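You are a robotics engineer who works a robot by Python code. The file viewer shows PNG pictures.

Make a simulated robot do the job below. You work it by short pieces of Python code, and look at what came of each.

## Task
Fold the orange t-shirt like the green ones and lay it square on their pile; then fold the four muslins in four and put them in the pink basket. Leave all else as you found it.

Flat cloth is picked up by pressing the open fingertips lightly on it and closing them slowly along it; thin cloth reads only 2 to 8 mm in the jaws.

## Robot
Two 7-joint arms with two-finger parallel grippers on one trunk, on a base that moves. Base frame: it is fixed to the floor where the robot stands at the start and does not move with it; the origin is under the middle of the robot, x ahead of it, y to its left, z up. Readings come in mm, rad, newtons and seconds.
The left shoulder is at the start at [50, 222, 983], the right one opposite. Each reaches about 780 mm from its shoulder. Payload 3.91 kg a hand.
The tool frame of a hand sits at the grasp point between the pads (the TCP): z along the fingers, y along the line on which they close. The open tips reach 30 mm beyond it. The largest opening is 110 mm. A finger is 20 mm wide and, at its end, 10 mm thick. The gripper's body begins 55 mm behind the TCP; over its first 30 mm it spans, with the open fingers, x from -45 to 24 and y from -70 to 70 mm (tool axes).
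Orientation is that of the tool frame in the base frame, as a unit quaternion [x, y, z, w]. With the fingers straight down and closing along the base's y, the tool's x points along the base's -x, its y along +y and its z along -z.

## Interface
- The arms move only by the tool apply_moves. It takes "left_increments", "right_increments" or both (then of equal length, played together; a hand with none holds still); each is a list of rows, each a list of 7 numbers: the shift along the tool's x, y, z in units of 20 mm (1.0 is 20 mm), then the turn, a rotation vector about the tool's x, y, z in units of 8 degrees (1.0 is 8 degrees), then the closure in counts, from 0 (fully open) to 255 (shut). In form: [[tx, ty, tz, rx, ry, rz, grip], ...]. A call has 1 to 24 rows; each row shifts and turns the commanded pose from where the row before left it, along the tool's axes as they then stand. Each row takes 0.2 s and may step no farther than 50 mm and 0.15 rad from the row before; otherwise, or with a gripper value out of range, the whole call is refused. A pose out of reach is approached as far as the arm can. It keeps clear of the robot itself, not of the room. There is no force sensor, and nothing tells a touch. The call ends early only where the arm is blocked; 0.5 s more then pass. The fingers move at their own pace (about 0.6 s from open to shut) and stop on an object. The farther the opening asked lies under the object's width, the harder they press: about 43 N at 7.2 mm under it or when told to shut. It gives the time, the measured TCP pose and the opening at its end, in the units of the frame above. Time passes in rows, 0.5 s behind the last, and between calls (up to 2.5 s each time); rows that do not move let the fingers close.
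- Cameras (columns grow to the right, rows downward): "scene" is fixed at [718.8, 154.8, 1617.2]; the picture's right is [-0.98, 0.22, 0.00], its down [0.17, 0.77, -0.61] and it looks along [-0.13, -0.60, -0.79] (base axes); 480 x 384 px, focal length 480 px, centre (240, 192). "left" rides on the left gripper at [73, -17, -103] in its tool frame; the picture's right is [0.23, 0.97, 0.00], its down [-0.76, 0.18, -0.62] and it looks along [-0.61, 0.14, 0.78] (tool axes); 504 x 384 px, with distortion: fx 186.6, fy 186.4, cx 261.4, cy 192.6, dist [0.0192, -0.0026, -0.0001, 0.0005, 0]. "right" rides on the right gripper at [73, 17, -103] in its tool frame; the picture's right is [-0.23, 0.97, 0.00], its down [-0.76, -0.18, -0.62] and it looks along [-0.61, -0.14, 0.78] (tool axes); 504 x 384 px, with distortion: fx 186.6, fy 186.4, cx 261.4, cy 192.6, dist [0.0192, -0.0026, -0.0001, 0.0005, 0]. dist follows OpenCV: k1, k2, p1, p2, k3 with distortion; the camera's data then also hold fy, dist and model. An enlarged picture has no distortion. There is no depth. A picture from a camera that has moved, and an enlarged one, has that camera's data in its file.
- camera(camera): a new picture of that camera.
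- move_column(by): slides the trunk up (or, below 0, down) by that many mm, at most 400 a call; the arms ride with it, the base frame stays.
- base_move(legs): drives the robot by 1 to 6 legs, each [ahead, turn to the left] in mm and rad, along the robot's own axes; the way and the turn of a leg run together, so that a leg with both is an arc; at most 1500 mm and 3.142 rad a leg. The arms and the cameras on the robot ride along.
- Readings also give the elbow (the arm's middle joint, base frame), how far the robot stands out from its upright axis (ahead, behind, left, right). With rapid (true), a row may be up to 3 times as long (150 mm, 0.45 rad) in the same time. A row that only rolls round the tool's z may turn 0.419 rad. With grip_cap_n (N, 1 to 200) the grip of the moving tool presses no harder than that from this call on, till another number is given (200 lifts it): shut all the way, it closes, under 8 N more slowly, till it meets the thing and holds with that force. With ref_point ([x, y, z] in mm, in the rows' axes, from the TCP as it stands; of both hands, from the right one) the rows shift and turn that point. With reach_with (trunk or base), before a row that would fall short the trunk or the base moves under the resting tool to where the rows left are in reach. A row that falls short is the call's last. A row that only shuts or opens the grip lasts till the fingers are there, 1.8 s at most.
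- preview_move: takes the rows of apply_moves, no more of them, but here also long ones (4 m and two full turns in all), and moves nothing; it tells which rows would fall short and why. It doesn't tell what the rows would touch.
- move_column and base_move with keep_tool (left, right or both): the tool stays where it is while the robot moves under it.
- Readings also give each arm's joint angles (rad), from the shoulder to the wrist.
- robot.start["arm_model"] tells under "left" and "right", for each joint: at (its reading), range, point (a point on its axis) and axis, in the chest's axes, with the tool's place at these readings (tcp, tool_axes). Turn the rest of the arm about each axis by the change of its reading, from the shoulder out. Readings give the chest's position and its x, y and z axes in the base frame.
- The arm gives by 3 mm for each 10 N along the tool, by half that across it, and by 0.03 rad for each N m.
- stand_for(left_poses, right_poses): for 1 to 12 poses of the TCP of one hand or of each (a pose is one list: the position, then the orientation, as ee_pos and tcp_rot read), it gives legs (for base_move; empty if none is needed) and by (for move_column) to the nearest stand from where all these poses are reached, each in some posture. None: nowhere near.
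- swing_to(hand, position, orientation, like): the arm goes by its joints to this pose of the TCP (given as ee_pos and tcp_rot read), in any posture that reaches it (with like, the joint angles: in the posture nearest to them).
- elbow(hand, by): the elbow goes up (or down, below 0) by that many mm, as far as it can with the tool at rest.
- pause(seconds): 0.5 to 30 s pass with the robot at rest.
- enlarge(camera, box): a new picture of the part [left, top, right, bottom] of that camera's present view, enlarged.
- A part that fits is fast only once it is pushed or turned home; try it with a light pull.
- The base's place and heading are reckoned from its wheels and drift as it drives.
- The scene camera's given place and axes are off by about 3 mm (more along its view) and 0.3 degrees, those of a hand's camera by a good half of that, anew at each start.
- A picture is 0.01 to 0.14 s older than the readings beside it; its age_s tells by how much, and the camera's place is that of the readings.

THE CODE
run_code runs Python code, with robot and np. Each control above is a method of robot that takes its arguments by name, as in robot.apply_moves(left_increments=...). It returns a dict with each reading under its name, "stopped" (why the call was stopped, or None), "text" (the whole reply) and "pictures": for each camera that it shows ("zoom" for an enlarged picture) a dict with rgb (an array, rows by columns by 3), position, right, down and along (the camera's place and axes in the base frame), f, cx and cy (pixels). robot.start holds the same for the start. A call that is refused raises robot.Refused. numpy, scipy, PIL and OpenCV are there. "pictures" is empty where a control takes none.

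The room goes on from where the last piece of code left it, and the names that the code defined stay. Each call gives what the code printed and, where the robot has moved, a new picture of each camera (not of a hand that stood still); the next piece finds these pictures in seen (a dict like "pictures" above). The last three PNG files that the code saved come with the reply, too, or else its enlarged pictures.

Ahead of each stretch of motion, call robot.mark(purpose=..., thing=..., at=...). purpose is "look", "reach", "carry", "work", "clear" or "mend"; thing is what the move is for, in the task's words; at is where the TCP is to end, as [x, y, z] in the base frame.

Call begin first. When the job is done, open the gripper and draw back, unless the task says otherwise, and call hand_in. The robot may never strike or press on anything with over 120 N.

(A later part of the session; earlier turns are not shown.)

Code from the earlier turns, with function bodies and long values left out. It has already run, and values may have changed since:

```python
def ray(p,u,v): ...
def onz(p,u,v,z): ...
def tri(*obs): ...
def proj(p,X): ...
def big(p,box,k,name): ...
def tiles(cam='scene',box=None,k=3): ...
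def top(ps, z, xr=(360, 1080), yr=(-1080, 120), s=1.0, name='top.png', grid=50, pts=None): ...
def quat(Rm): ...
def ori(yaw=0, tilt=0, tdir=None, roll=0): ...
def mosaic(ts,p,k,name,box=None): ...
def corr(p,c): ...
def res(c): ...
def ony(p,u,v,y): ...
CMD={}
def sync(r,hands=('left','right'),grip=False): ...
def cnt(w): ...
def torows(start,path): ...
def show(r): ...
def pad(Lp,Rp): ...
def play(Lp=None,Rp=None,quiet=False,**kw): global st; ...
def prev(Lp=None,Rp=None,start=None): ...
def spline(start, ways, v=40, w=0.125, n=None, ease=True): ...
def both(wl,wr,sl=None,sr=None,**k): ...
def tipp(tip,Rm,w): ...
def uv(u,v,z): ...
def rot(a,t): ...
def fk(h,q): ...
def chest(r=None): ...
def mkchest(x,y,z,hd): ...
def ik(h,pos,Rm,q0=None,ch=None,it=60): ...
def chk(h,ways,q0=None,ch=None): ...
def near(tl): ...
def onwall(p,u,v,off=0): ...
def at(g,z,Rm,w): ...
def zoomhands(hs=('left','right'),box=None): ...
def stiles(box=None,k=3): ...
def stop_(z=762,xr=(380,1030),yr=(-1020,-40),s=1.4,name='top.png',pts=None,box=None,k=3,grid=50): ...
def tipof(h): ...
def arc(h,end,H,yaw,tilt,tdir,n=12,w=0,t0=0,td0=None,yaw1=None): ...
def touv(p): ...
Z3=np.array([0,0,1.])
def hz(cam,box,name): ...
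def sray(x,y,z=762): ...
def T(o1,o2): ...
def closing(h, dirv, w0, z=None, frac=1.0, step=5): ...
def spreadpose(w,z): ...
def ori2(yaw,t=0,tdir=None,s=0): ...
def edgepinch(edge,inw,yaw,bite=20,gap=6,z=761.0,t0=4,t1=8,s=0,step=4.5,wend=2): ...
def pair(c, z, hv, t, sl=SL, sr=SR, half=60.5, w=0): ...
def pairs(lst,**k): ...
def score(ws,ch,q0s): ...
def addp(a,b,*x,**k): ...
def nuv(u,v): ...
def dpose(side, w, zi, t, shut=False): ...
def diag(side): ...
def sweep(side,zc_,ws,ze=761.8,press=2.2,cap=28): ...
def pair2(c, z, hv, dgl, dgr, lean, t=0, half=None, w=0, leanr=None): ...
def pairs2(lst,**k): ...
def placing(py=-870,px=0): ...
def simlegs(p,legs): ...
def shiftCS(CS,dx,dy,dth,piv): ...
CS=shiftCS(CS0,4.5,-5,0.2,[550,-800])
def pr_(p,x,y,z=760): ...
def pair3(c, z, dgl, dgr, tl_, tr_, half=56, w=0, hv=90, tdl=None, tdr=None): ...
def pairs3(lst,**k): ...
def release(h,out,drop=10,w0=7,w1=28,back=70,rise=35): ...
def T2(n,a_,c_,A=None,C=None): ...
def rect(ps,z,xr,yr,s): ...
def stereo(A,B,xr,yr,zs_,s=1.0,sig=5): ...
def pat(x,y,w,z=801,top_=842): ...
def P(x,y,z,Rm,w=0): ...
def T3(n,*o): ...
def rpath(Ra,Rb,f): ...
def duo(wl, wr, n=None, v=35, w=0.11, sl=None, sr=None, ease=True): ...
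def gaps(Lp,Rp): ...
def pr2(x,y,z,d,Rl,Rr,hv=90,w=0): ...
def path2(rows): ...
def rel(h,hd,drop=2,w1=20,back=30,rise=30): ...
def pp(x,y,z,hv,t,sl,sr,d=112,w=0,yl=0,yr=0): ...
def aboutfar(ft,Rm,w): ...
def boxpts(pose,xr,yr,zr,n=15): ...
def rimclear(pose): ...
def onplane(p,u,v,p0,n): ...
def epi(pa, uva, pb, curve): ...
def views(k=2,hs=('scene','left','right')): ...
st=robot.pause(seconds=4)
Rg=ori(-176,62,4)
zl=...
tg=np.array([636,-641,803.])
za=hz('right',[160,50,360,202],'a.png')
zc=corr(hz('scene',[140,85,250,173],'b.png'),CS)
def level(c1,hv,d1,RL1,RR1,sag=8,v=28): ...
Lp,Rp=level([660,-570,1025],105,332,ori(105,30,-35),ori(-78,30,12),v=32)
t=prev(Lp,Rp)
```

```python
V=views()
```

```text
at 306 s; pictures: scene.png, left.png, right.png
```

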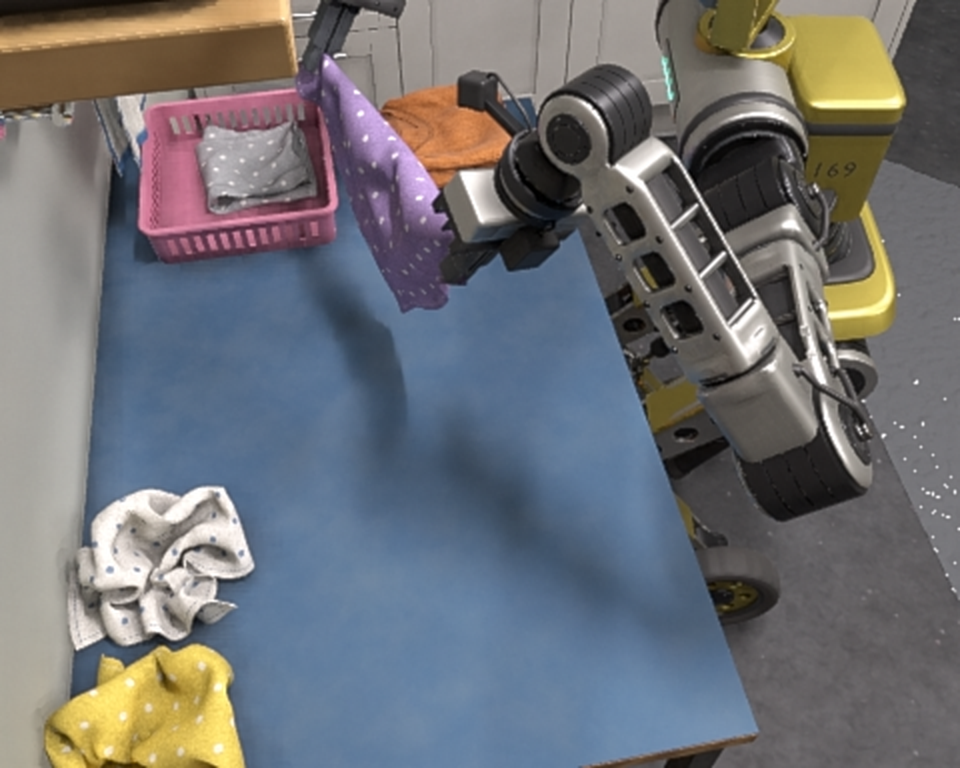

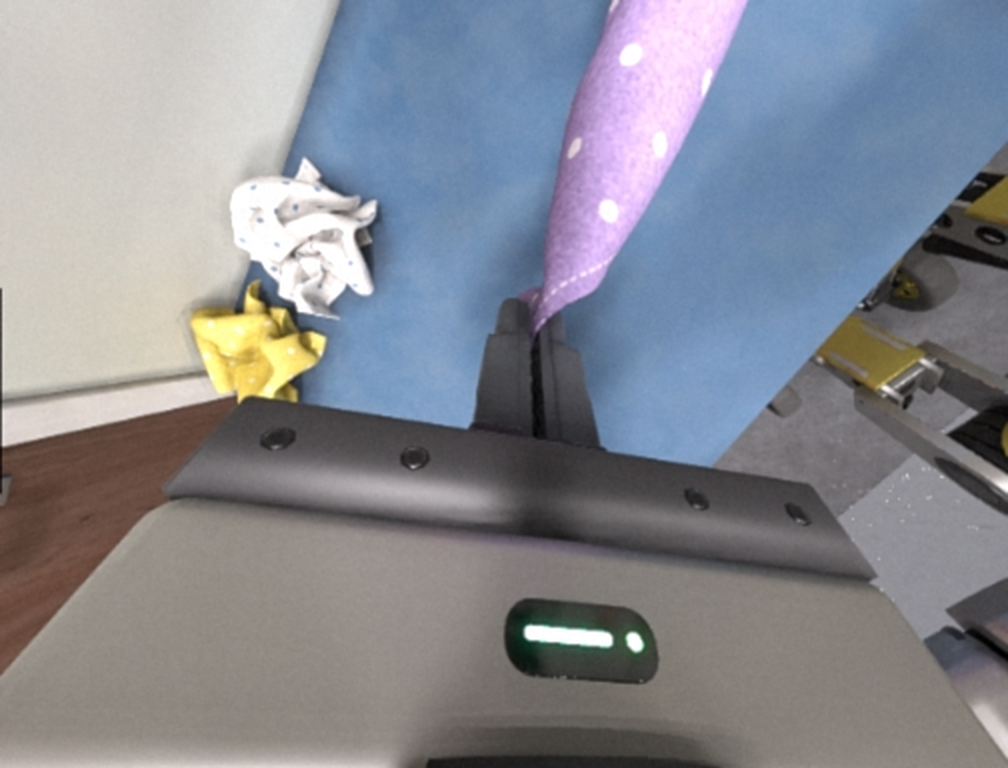

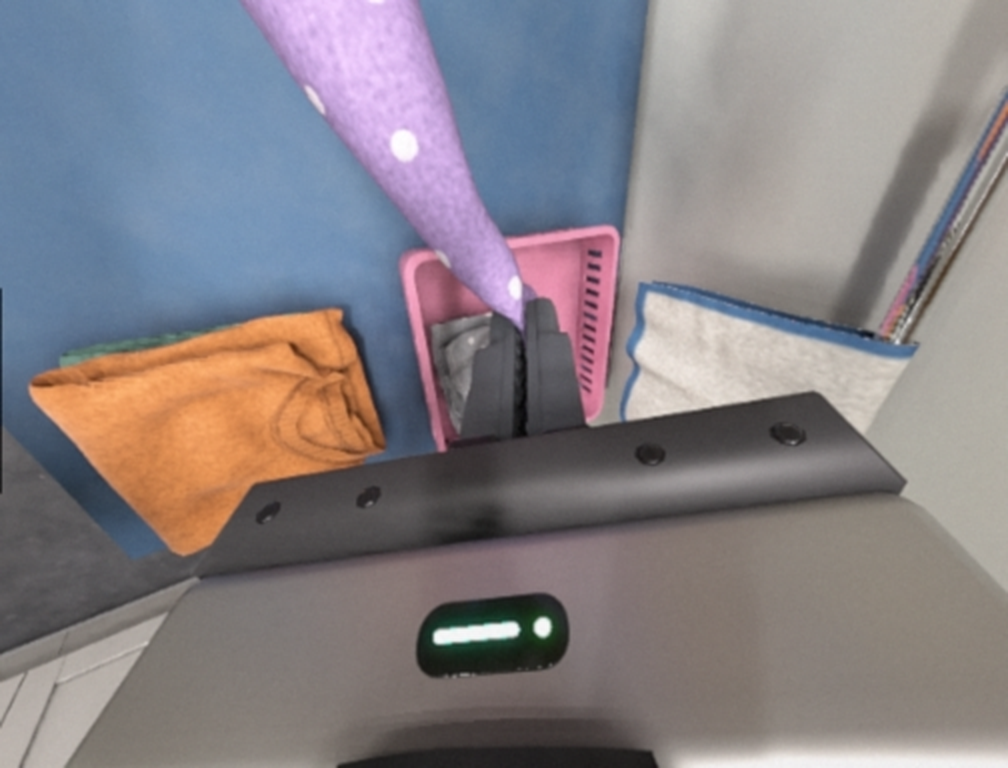

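```python
RLt=ori(105,28,-35);RRt=ori(-78,32,14)
ks=[pr2(690,-560,985,333,RLt,RRt,105),pr2(735,-548,930,333,RLt,RRt,105),pr2(775,-537,855,333,RLt,RRt,105),pr2(800,-528,792,333,RLt,RRt,105)]
Lp,Rp=duo([k[0] for k in ks],[k[1] for k in ks],v=26)
t=prev(Lp,Rp);print(len(Rp),t)
if 'short' not in t:
    robot.mark(purpose='work',thing='purple muslin',at=[float(v) for v in Rp[-1][0]])
    play(Lp,Rp)
    zc=corr(hz('scene',[90,90,290,250],'b.png'),CS)
```

```text
12 every row is in reach
left [ 745.5 -360.3  816. ] err [ 0.1 -1.2 -2.5] ang 0.4 w 1.9 q [1.9, 1.49, -1.92, 1.8, -1.5, 1.05, -0.8] elb [413.0, -181.0, 992.0]
right [ 828.3 -692.6  817.4] err [ 0.6  0.1 -0. ] ang 0.4 w 2.4 q [1.81, -0.19, -2.11, 0.86, -1.32, 0.83, -0.92] elb [504.0, -883.0, 1042.0]
t 309.3 chest [210.8, -665.9, 984.3] stopped None
at 309 s; pictures: scene, right, left, b.png
```

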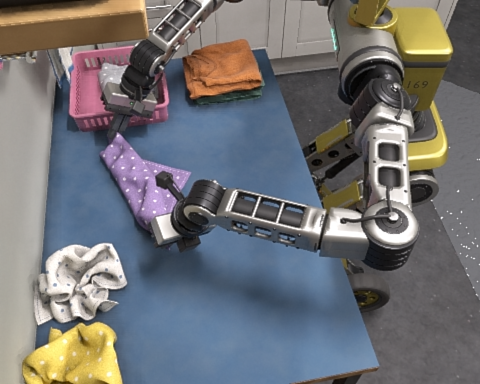

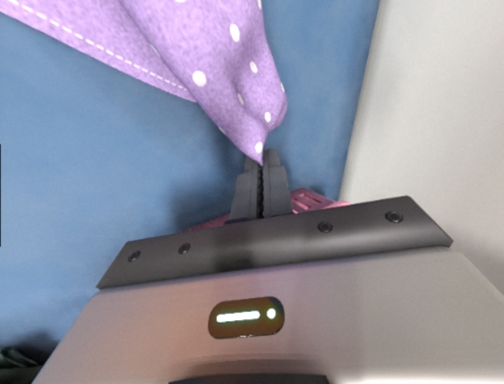

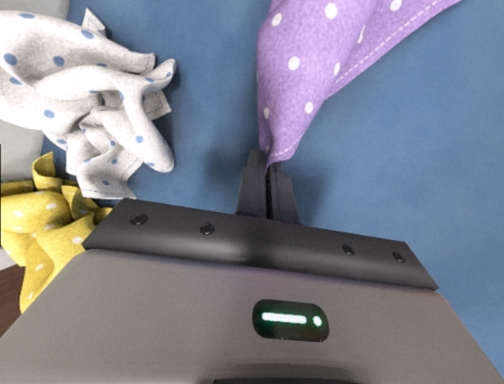

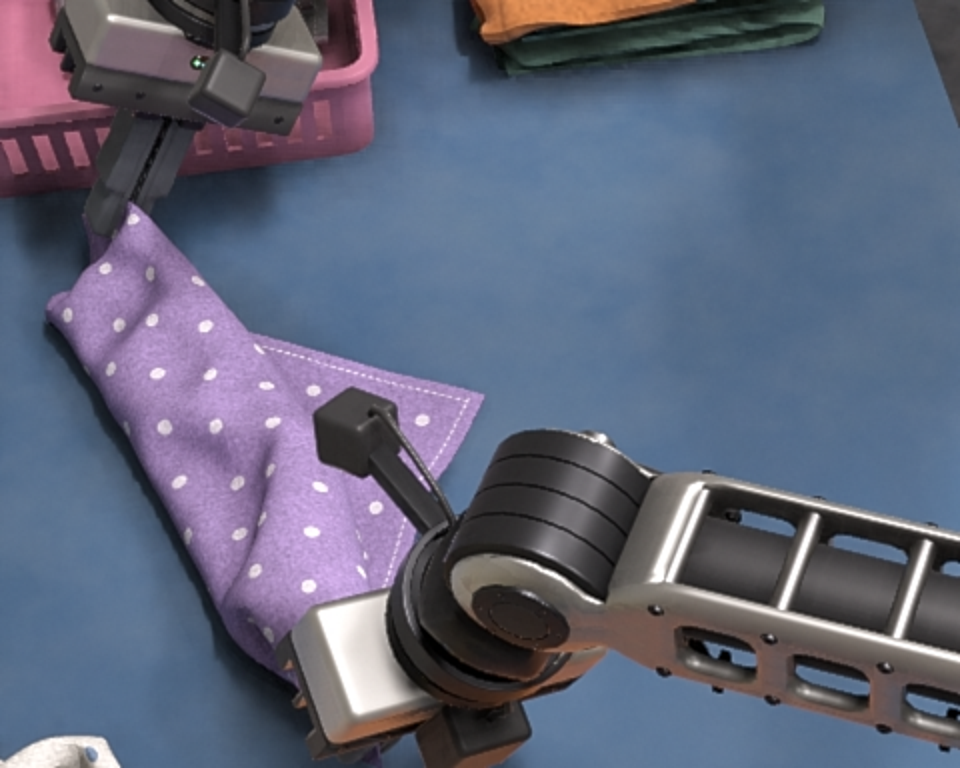

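```python
D=onz(zc,484/2,395/2,762);e1=onz(zc,410/2,530/2,762)-D;e2=onz(zc,300/2,348/2,762)-D
print(D,[np.degrees(np.arctan2(e[1],e[0])) for e in (e1,e2)])
Ra=rel('right',14,drop=4,w1=28,back=12,rise=36)
dn,sh=edgepinch(D+[0,4,0],10,-80,bite=23,gap=6,z=759.8,t0=3,t1=7,s=19)
hov=(dn[0][0]+np.array([3,-4,14]),dn[0][1],dn[0][2])
Rb=spline(Ra[-1],[P(760,-635,842,ori2(-79,17,12,10),29),hov],v=36)
Rp=Ra+Rb
Lp=spline(CMD['left'],[P(750,-368,798,ori(172,26,-60))],n=len(Rp))
chk('right',[hov,sh[-1]],st['right_joint angles'])
t=prev(Lp,Rp);print(len(Lp),len(Rp),t)
if 'short' not in t:
    robot.mark(purpose='reach',thing='purple muslin',at=[float(v) for v in dn[-1][0]])
    play(Lp,Rp)
    zc=corr(hz('scene',[90,110,250,238],'b.png'),CS);za=hz('right',[150,20,370,188],'a.png')
```

```text
[ 678.2 -569.1  762. ] [np.float64(58.126423087027064), np.float64(-30.09461162874426)]
  r [ 690. -577.  829.] e0 a0 [1.72, -0.26, -1.72, 0.91, -1.13, 1.25, -0.86] [ 506. -860. 1022.]
  r [ 698. -571.  791.] e0 a0 [1.6, -0.26, -1.68, 0.93, -1.32, 1.18, -0.84] [ 508. -861.  990.]
12 12 every row is in reach
left [ 743.6 -358.4  822.3] err [ 0.2 -1.8 -2.7] ang 0.4 w 1.9 q [1.85, 1.43, -1.86, 1.62, -1.24, 1.2, 0.21] elb [430.0, -188.0, 996.0]
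right [ 690.2 -576.4  829.1] err [ 0.4  1.1 -0.3] ang 0.3 w 28.4 q [1.78, -0.28, -1.84, 0.91, -0.99, 1.19, -0.89] elb [503.0, -855.0, 1037.0]
t 312.1 chest [210.9, -666.0, 984.3] stopped None
at 312 s; pictures: scene, right, left, b.png, a.png
```

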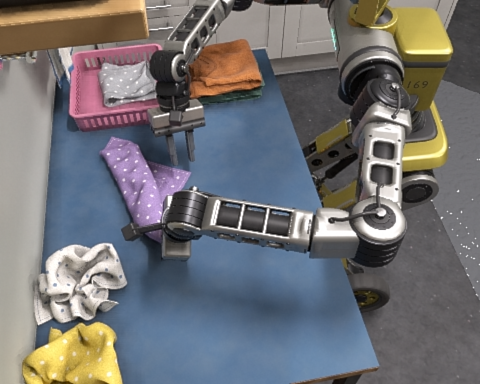

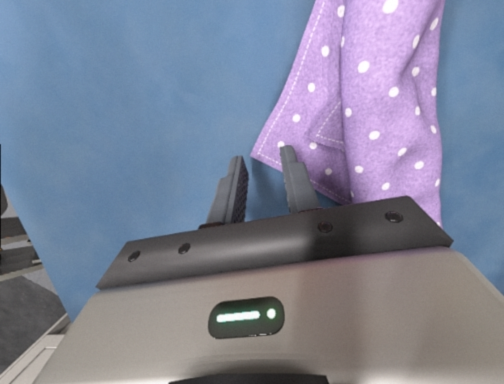

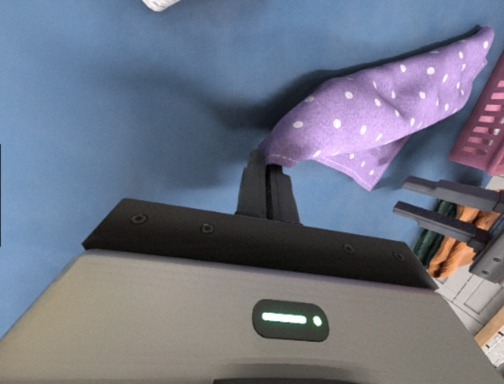

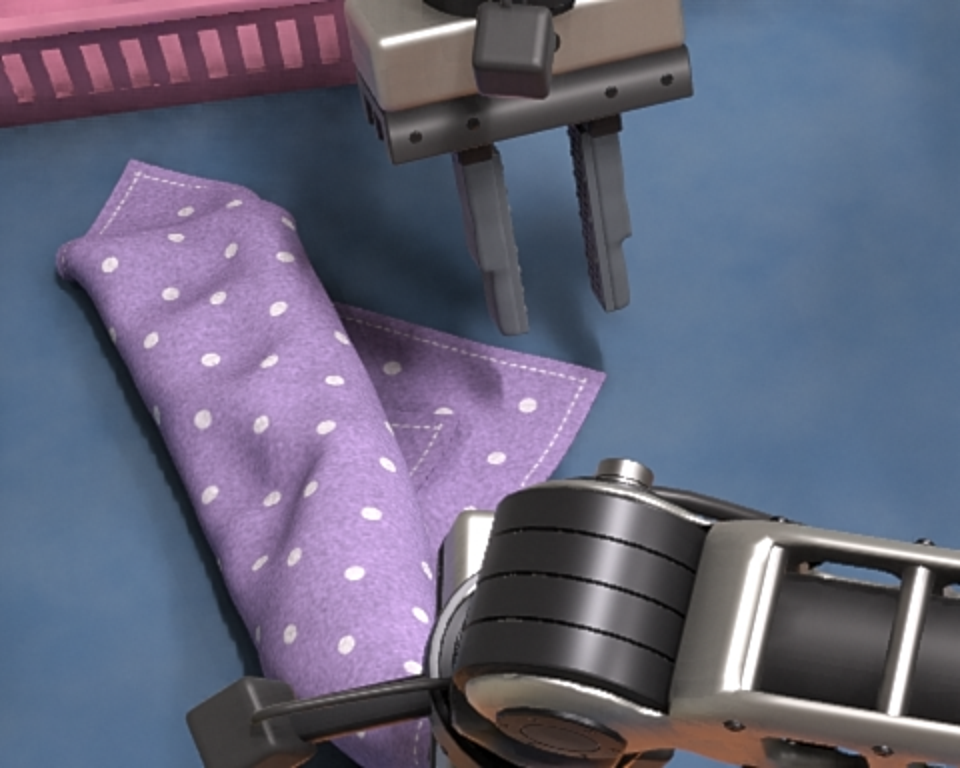

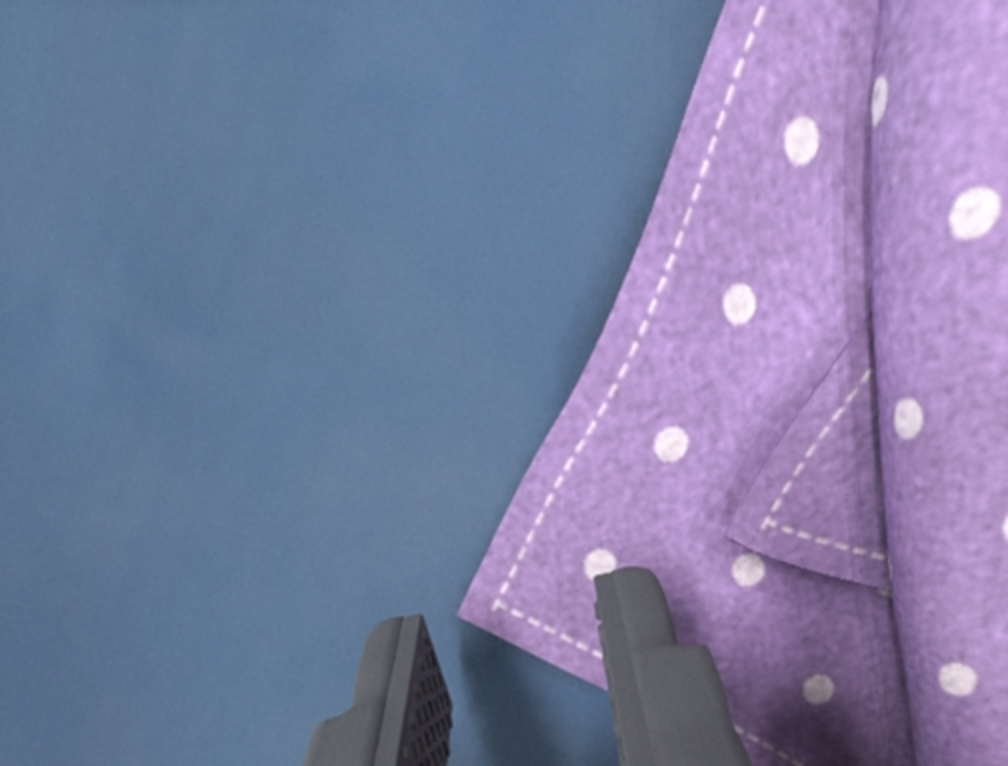

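```python
D=T3('D',(za,(457,616)),(zc,(606,373)));print(onz(za,457/2,616/2,762))
def ease_off(sh,dz=(0.6,1.6,2.4)):
    sh=list(sh)
    for i,d in enumerate(dz[::-1]): p_=sh[-1-i];sh[-1-i]=(p_[0]+Z3*d,p_[1],p_[2])
    return sh
dn,sh=edgepinch(D+[-0.5,5,0],10,-80,bite=23,gap=6,z=759.8,t0=3,t1=7,s=19);sh=ease_off(sh,(0.3,1.2,2.0))
Rp=dn+sh
t=prev(None,Rp);print(t)
if 'short' not in t:
    robot.mark(purpose='reach',thing='purple muslin',at=[float(v) for v in sh[-1][0]])
    play(None,Rp)
    zc=corr(hz('scene',[150,135,230,199],'b.png'),CS);za=hz('right',[200,90,330,189],'a.png')
```

```text
D [ 678.  -566.3  765.6] [0.1, 0.1]
[ 677.8 -566.8  762. ]
every row is in reach
left [ 743.5 -358.1  822.6] err [ 0.1 -1.5 -2.4] ang 0.5 w 1.9 q [1.85, 1.43, -1.85, 1.62, -1.24, 1.2, 0.21] elb [430.0, -188.0, 995.0]
right [ 697.3 -567.3  793.4] err [-0.2  0.4  0.2] ang 0.2 w 1.5 q [1.74, -0.3, -1.91, 0.92, -1.03, 1.06, -0.89] elb [504.0, -849.0, 1023.0]
t 314.9 chest [210.9, -665.9, 983.3] stopped None
at 315 s; pictures: scene, right, b.png, a.png
```

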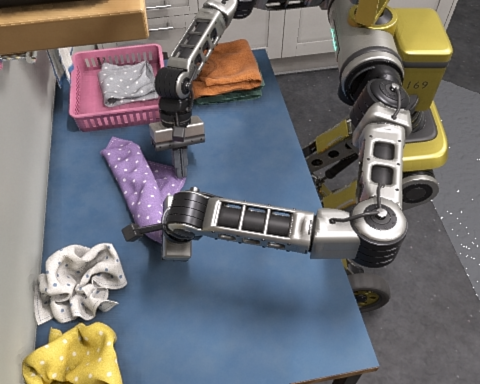

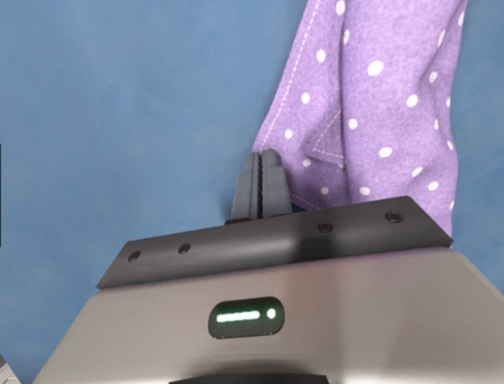

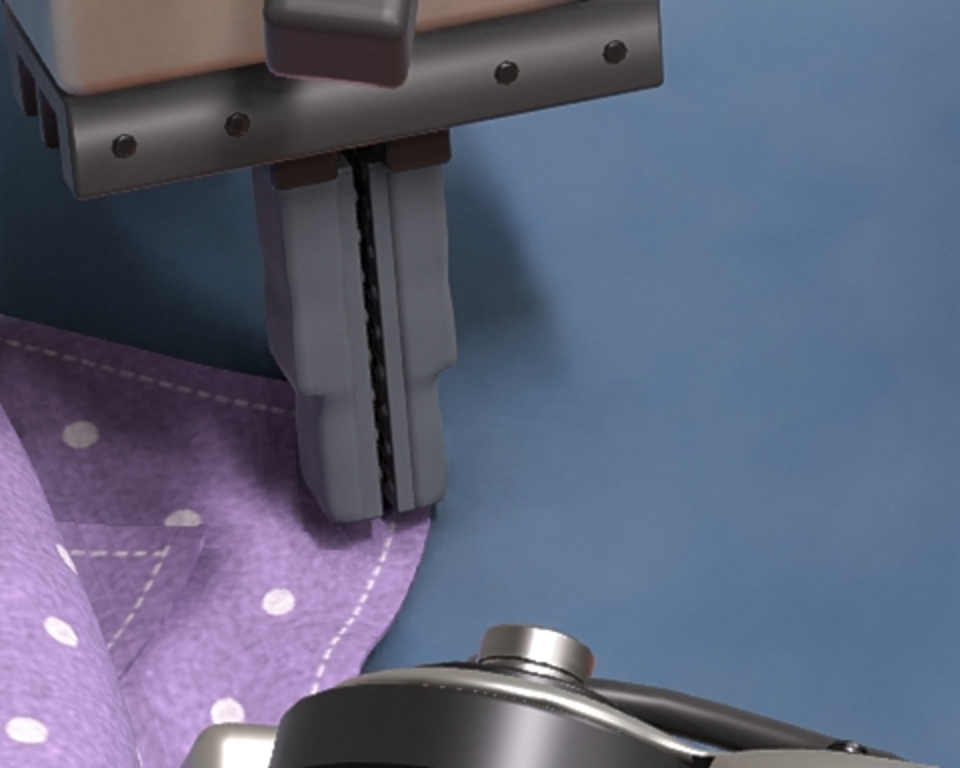

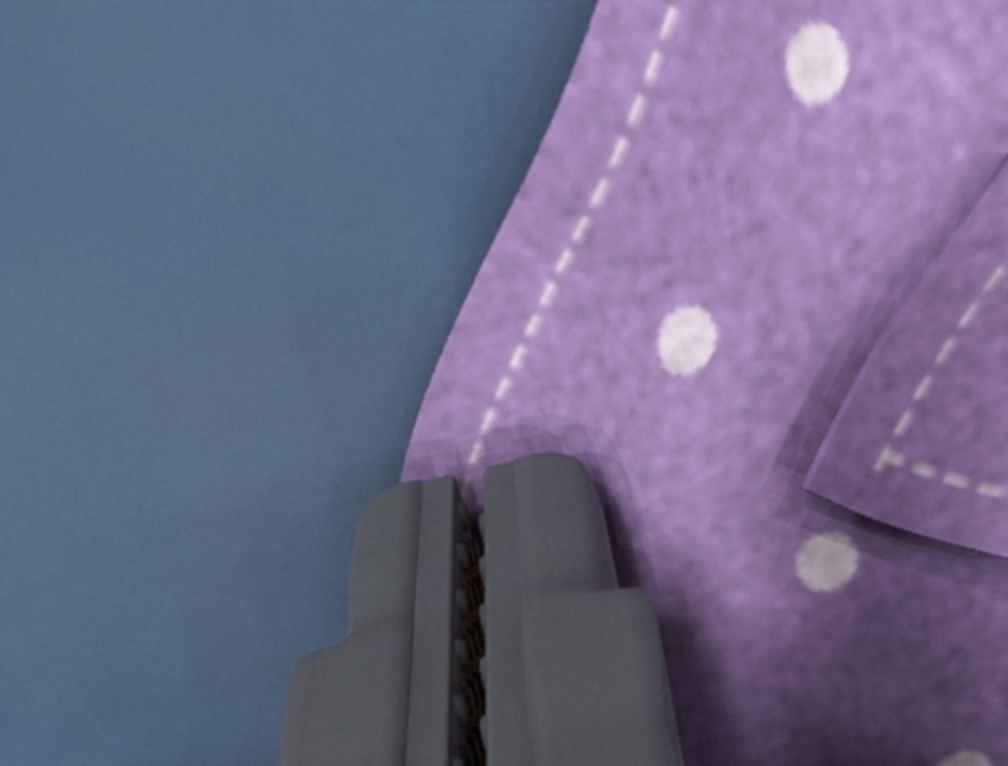

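```python
RL1=ori(192,38,-45);RR1=ori(-66,35,8)
wl,wr=path2([([735,-378,830],ori(175,28,-58),[685,-585,815],ori2(-78,12,10,14)),
 ([700,-398,930],ori(183,33,-52),[668,-635,925],ori2(-72,24,10,6)),
 ([668,-416,1030],ori(190,37,-47),[660,-665,1030],ori(-67,33,8)),
 ([655,-422,1078],RL1,[655,-673,1078],RR1)])
Lp,Rp=duo(wl,wr,v=34);print(gaps(Lp,Rp))
t=prev(Lp,Rp);print(len(Rp),t)
if 'short' not in t:
    robot.mark(purpose='work',thing='purple muslin',at=[float(v) for v in Rp[-1][0]])
    play(Lp,Rp)
```

```text
[203, 211, 218, 225, 232, 238, 242, 245, 247, 249, 251, 251]
12 every row is in reach
left [ 642.2 -408.9 1100.3] err [ 0.3  0.  -1.3] ang 0.3 w 1.9 q [2.4, 1.39, -1.51, 1.83, -1.14, 1.69, 1.05] elb [418.0, -188.0, 1040.0]
right [ 637.8 -674.2 1103. ] err [-0.2  1.2  0.4] ang 0.3 w 1.5 q [2.51, 0.08, -1.75, 1.44, -1.14, 1.28, -0.85] elb [385.0, -936.0, 1224.0]
t 317.7 chest [210.9, -665.8, 984.6] stopped None
at 318 s; pictures: scene, right, left
```

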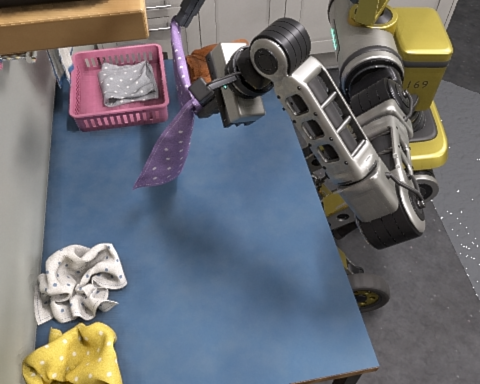

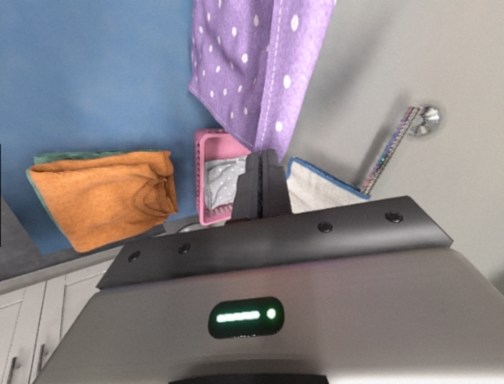

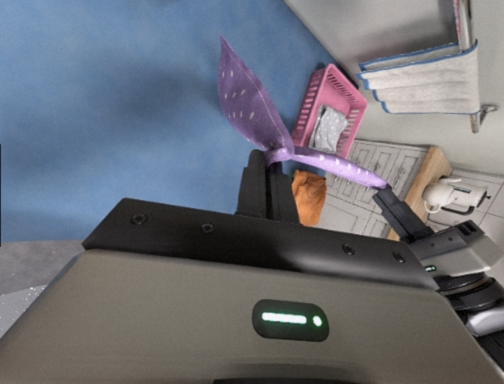

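```python
V=views()
```

```text
at 320 s; pictures: scene.png, left.png, right.png
```

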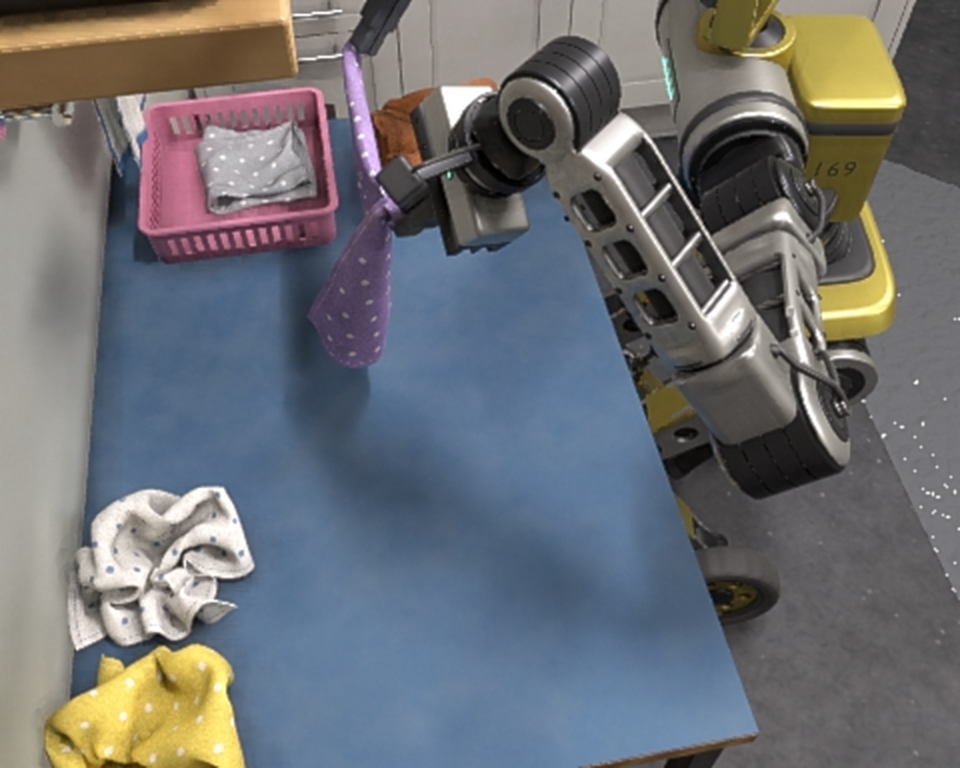

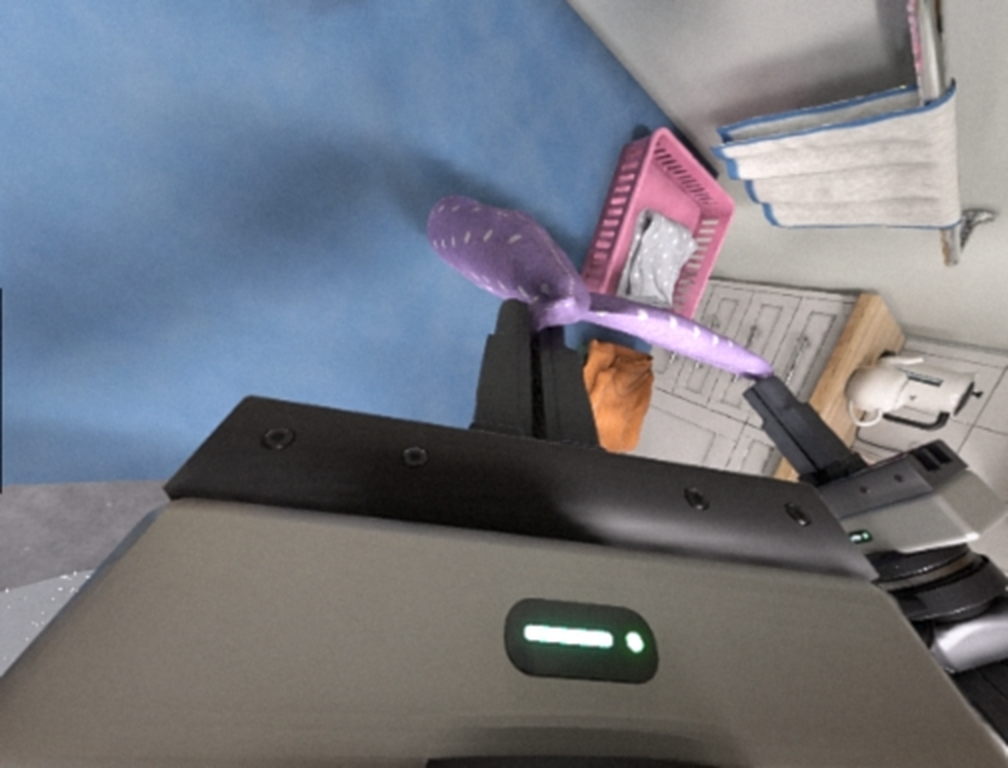

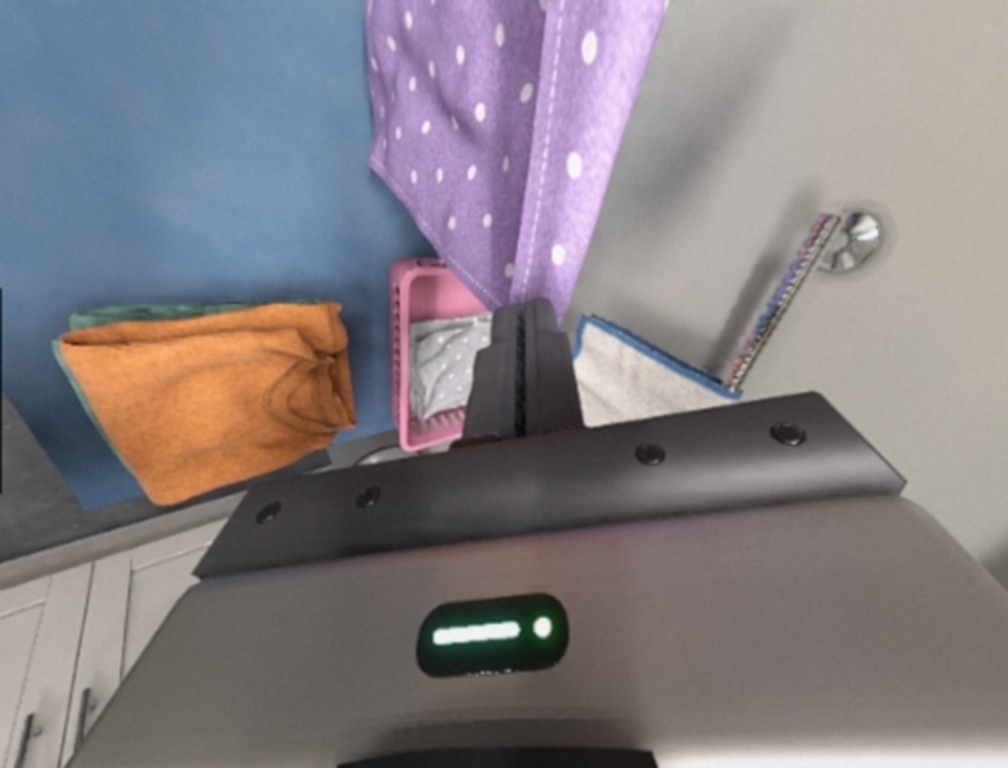

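```python
zc=corr(hz('scene',[135,70,255,200],'b.png'),CS); zl=hz('left',[200,85,340,192],'c.png'); za=hz('right',[160,0,380,168],'a.png')
```

```text
at 321 s; pictures: b.png, c.png, a.png
```

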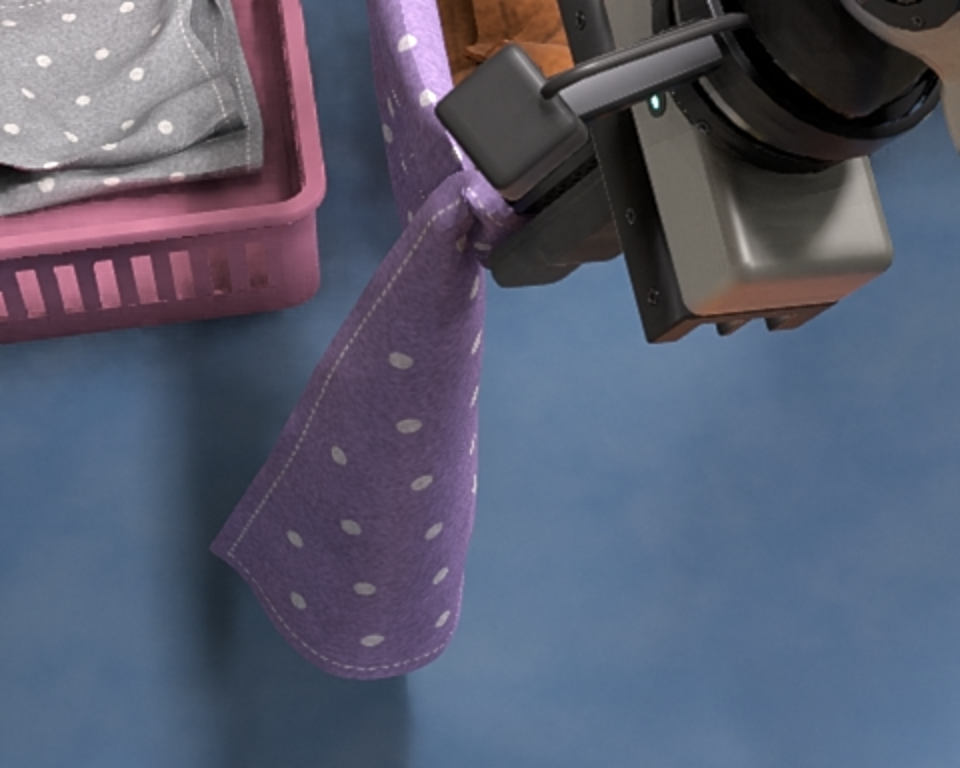

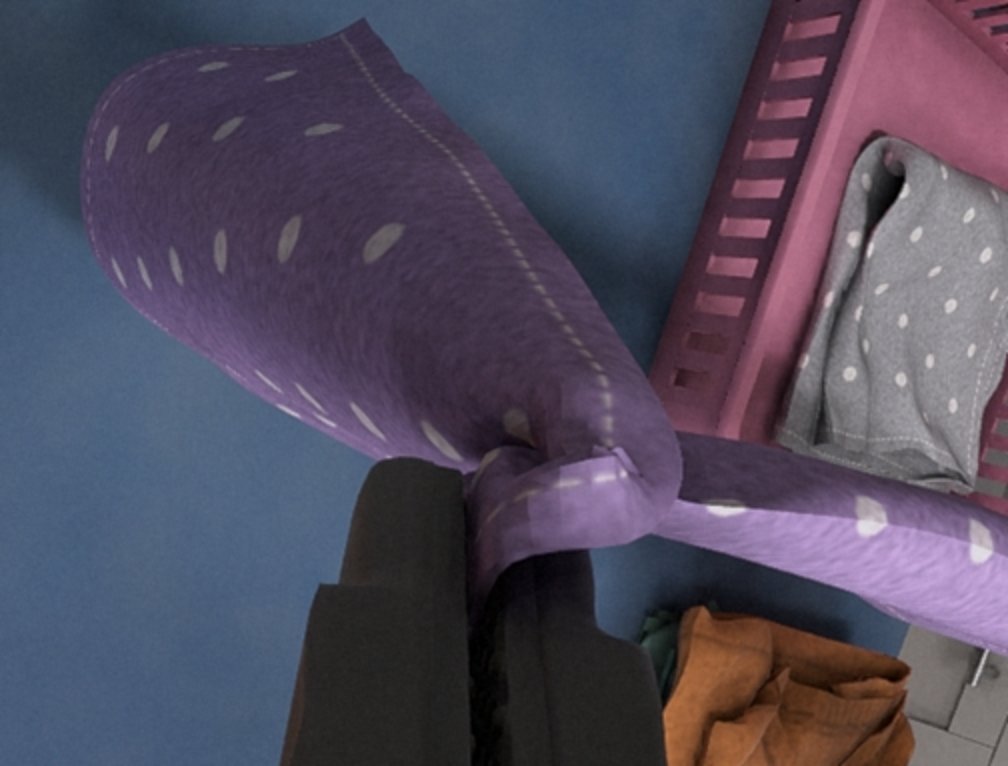

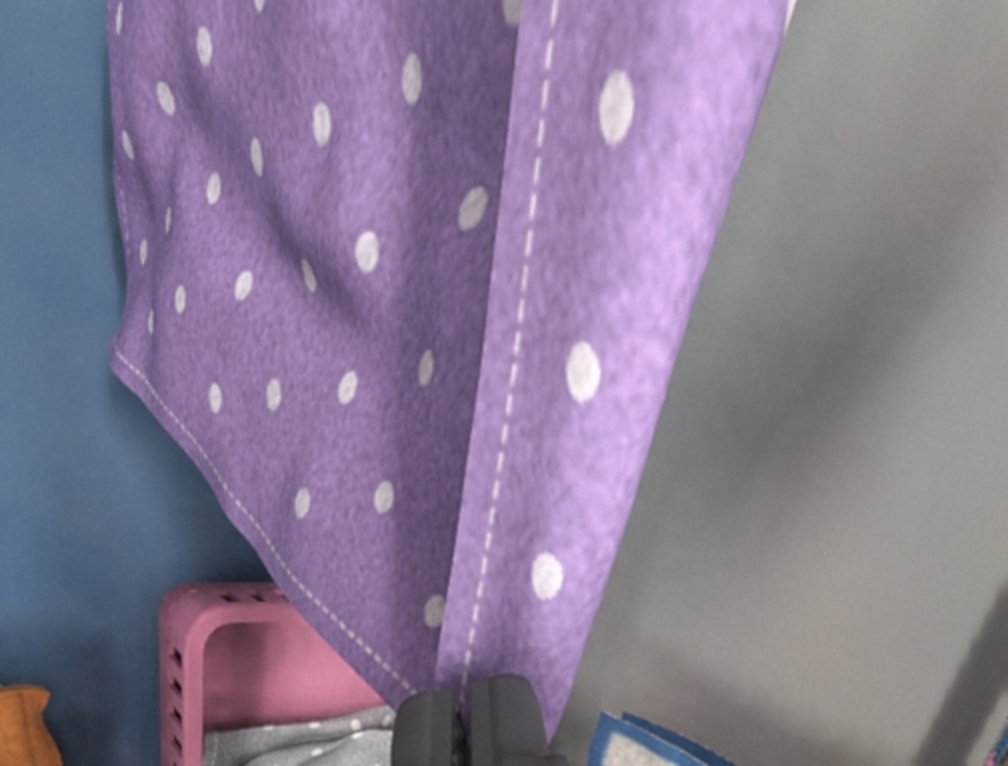

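```python
RL2=ori(252,50,-62)
Lp,Rp=duo([P(655,-418,1078,RL2)],[P(655,-676,1078,ori(-80,33,5))],v=25,w=0.125)
t=prev(Lp,Rp);print(len(Rp),t)
if 'short' not in t:
    robot.mark(purpose='work',thing='purple muslin',at=[float(v) for v in Lp[-1][0]])
    play(Lp,Rp)
```

```text
11 every row is in reach
left [ 644.9 -400.4 1094.8] err [ 0.7 -2.7 -2.5] ang 1.2 w 2.0 q [2.32, 1.51, -1.51, 1.76, -0.92, 1.54, 1.98] elb [398.0, -177.1, 1011.0]
right [ 637.9 -673.2 1103.1] err [-0.8  4.2 -0.1] ang 0.8 w 1.5 q [2.52, 0.05, -1.77, 1.4, -1.1, 1.31, -0.65] elb [384.0, -928.0, 1226.0]
t 323.7 chest [210.9, -665.9, 984.6] stopped None
at 324 s; pictures: scene, right, left
```

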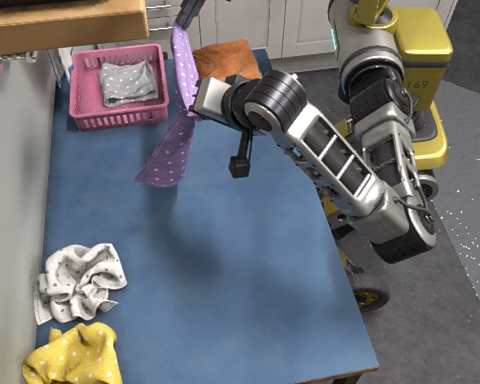

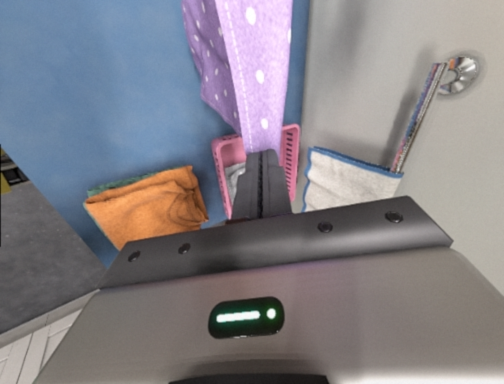

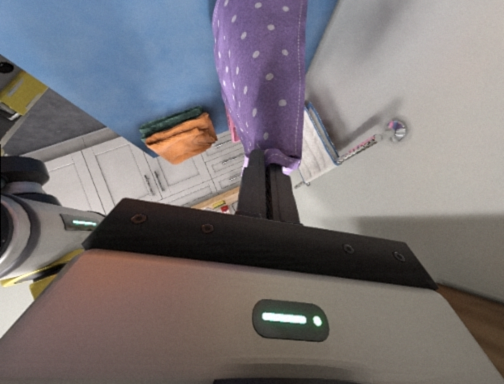

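```python
zc=corr(hz('scene',[100,10,300,230],'b.png'),CS); zl=hz('left',[120,20,380,218],'c.png'); za=hz('right',[100,0,360,198],'a.png')
```

```text
at 326 s; pictures: b.png, c.png, a.png
```

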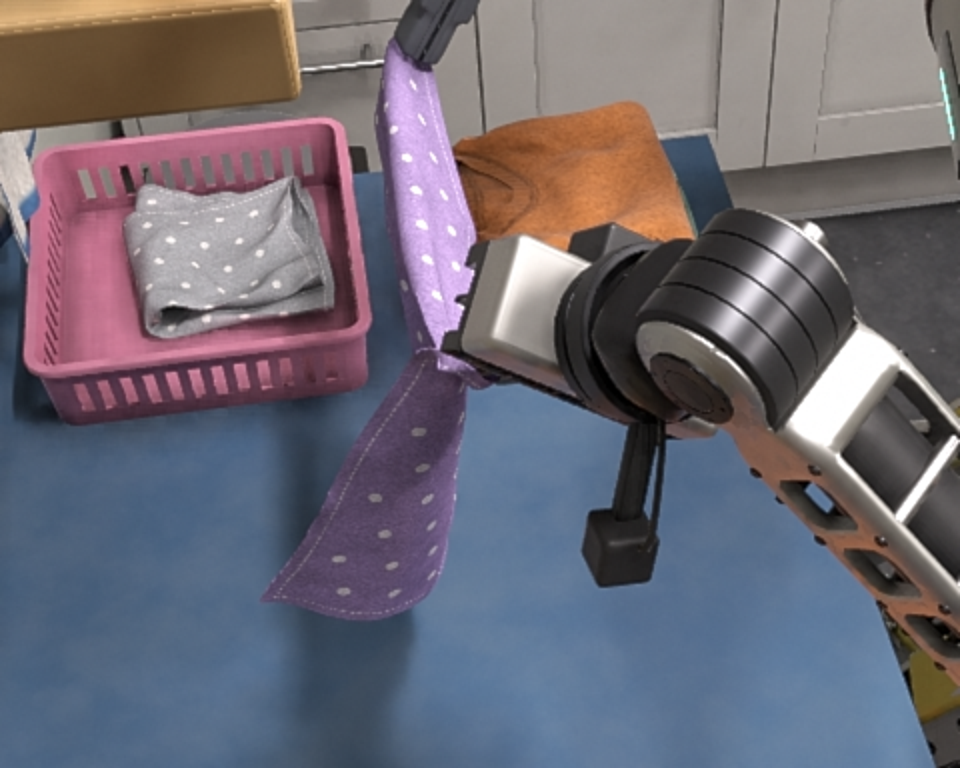

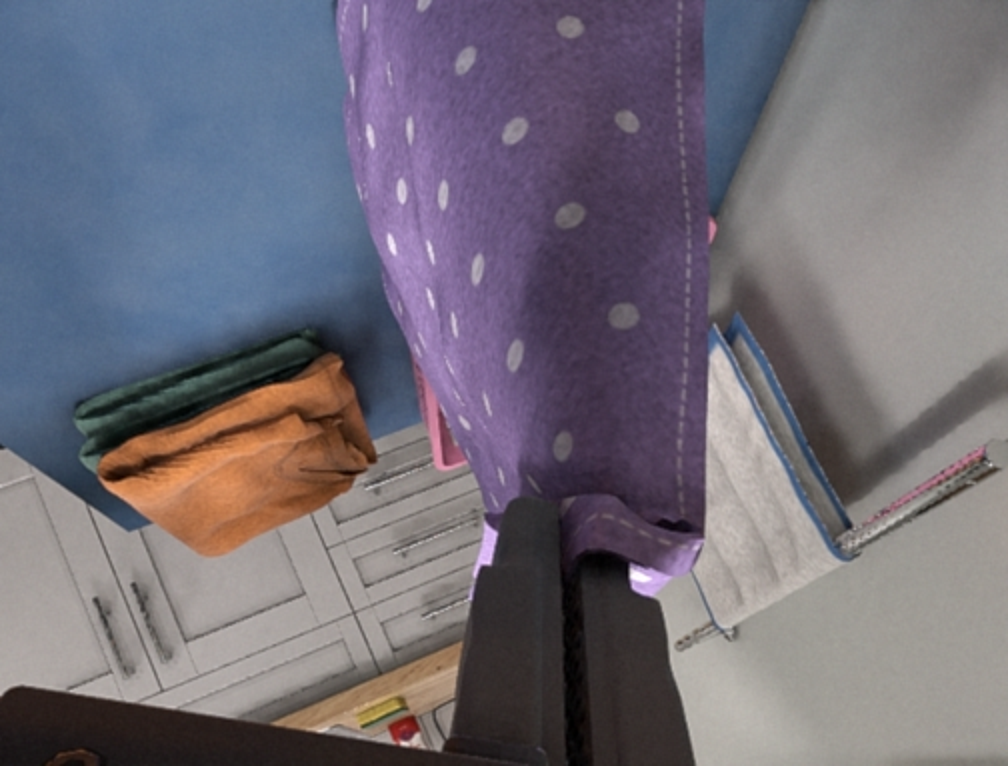

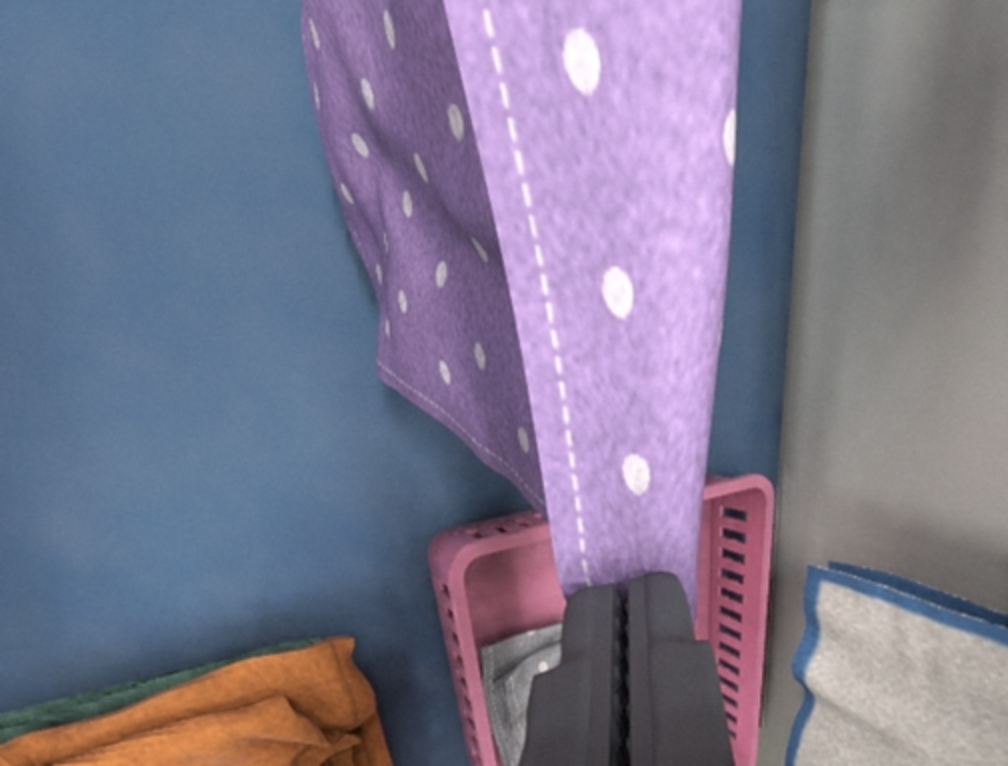

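```python
zc=corr(hz('scene',[175,95,225,135],'b.png'),CS); zl=hz('left',[232,128,316,192],'c.png')
```

```text
at 326 s; pictures: b.png, c.png
```

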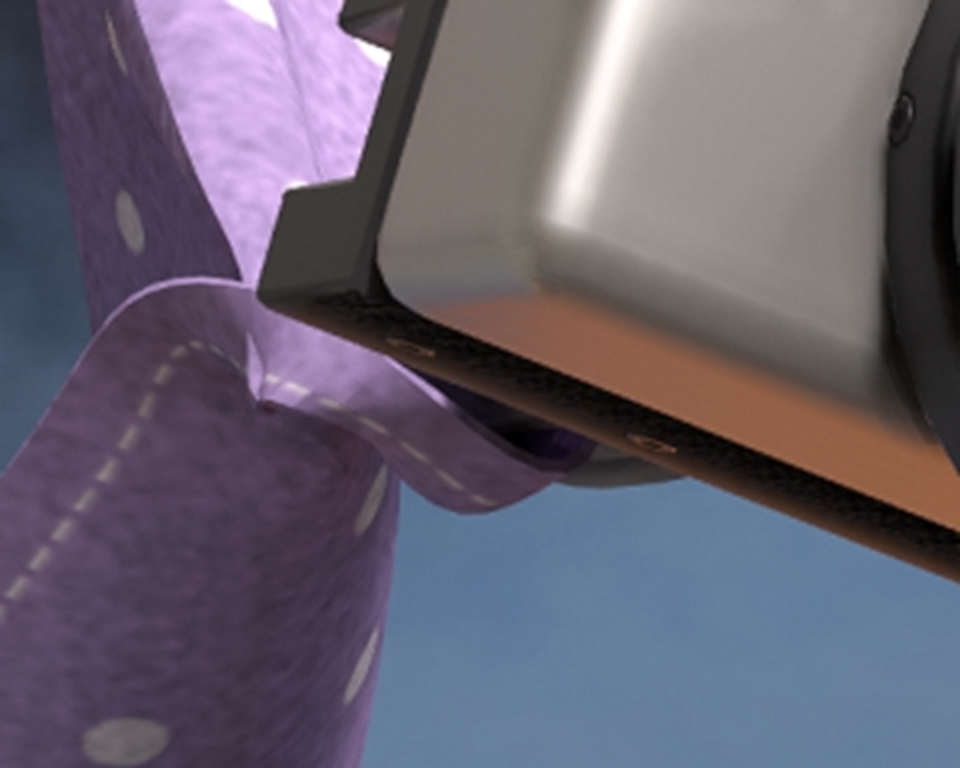

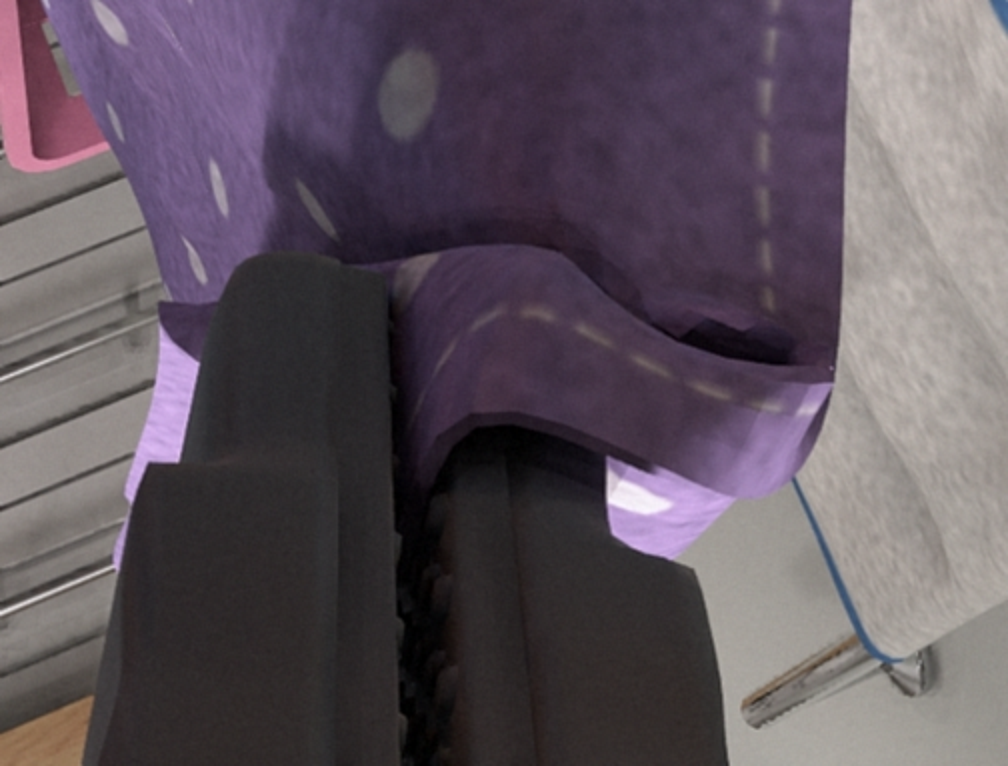

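```python
V=views(hs=('left',)); zc=corr(hz('scene',[115,95,235,205],'b.png'),CS)
```

```text
at 326 s; pictures: left.png, b.png
```

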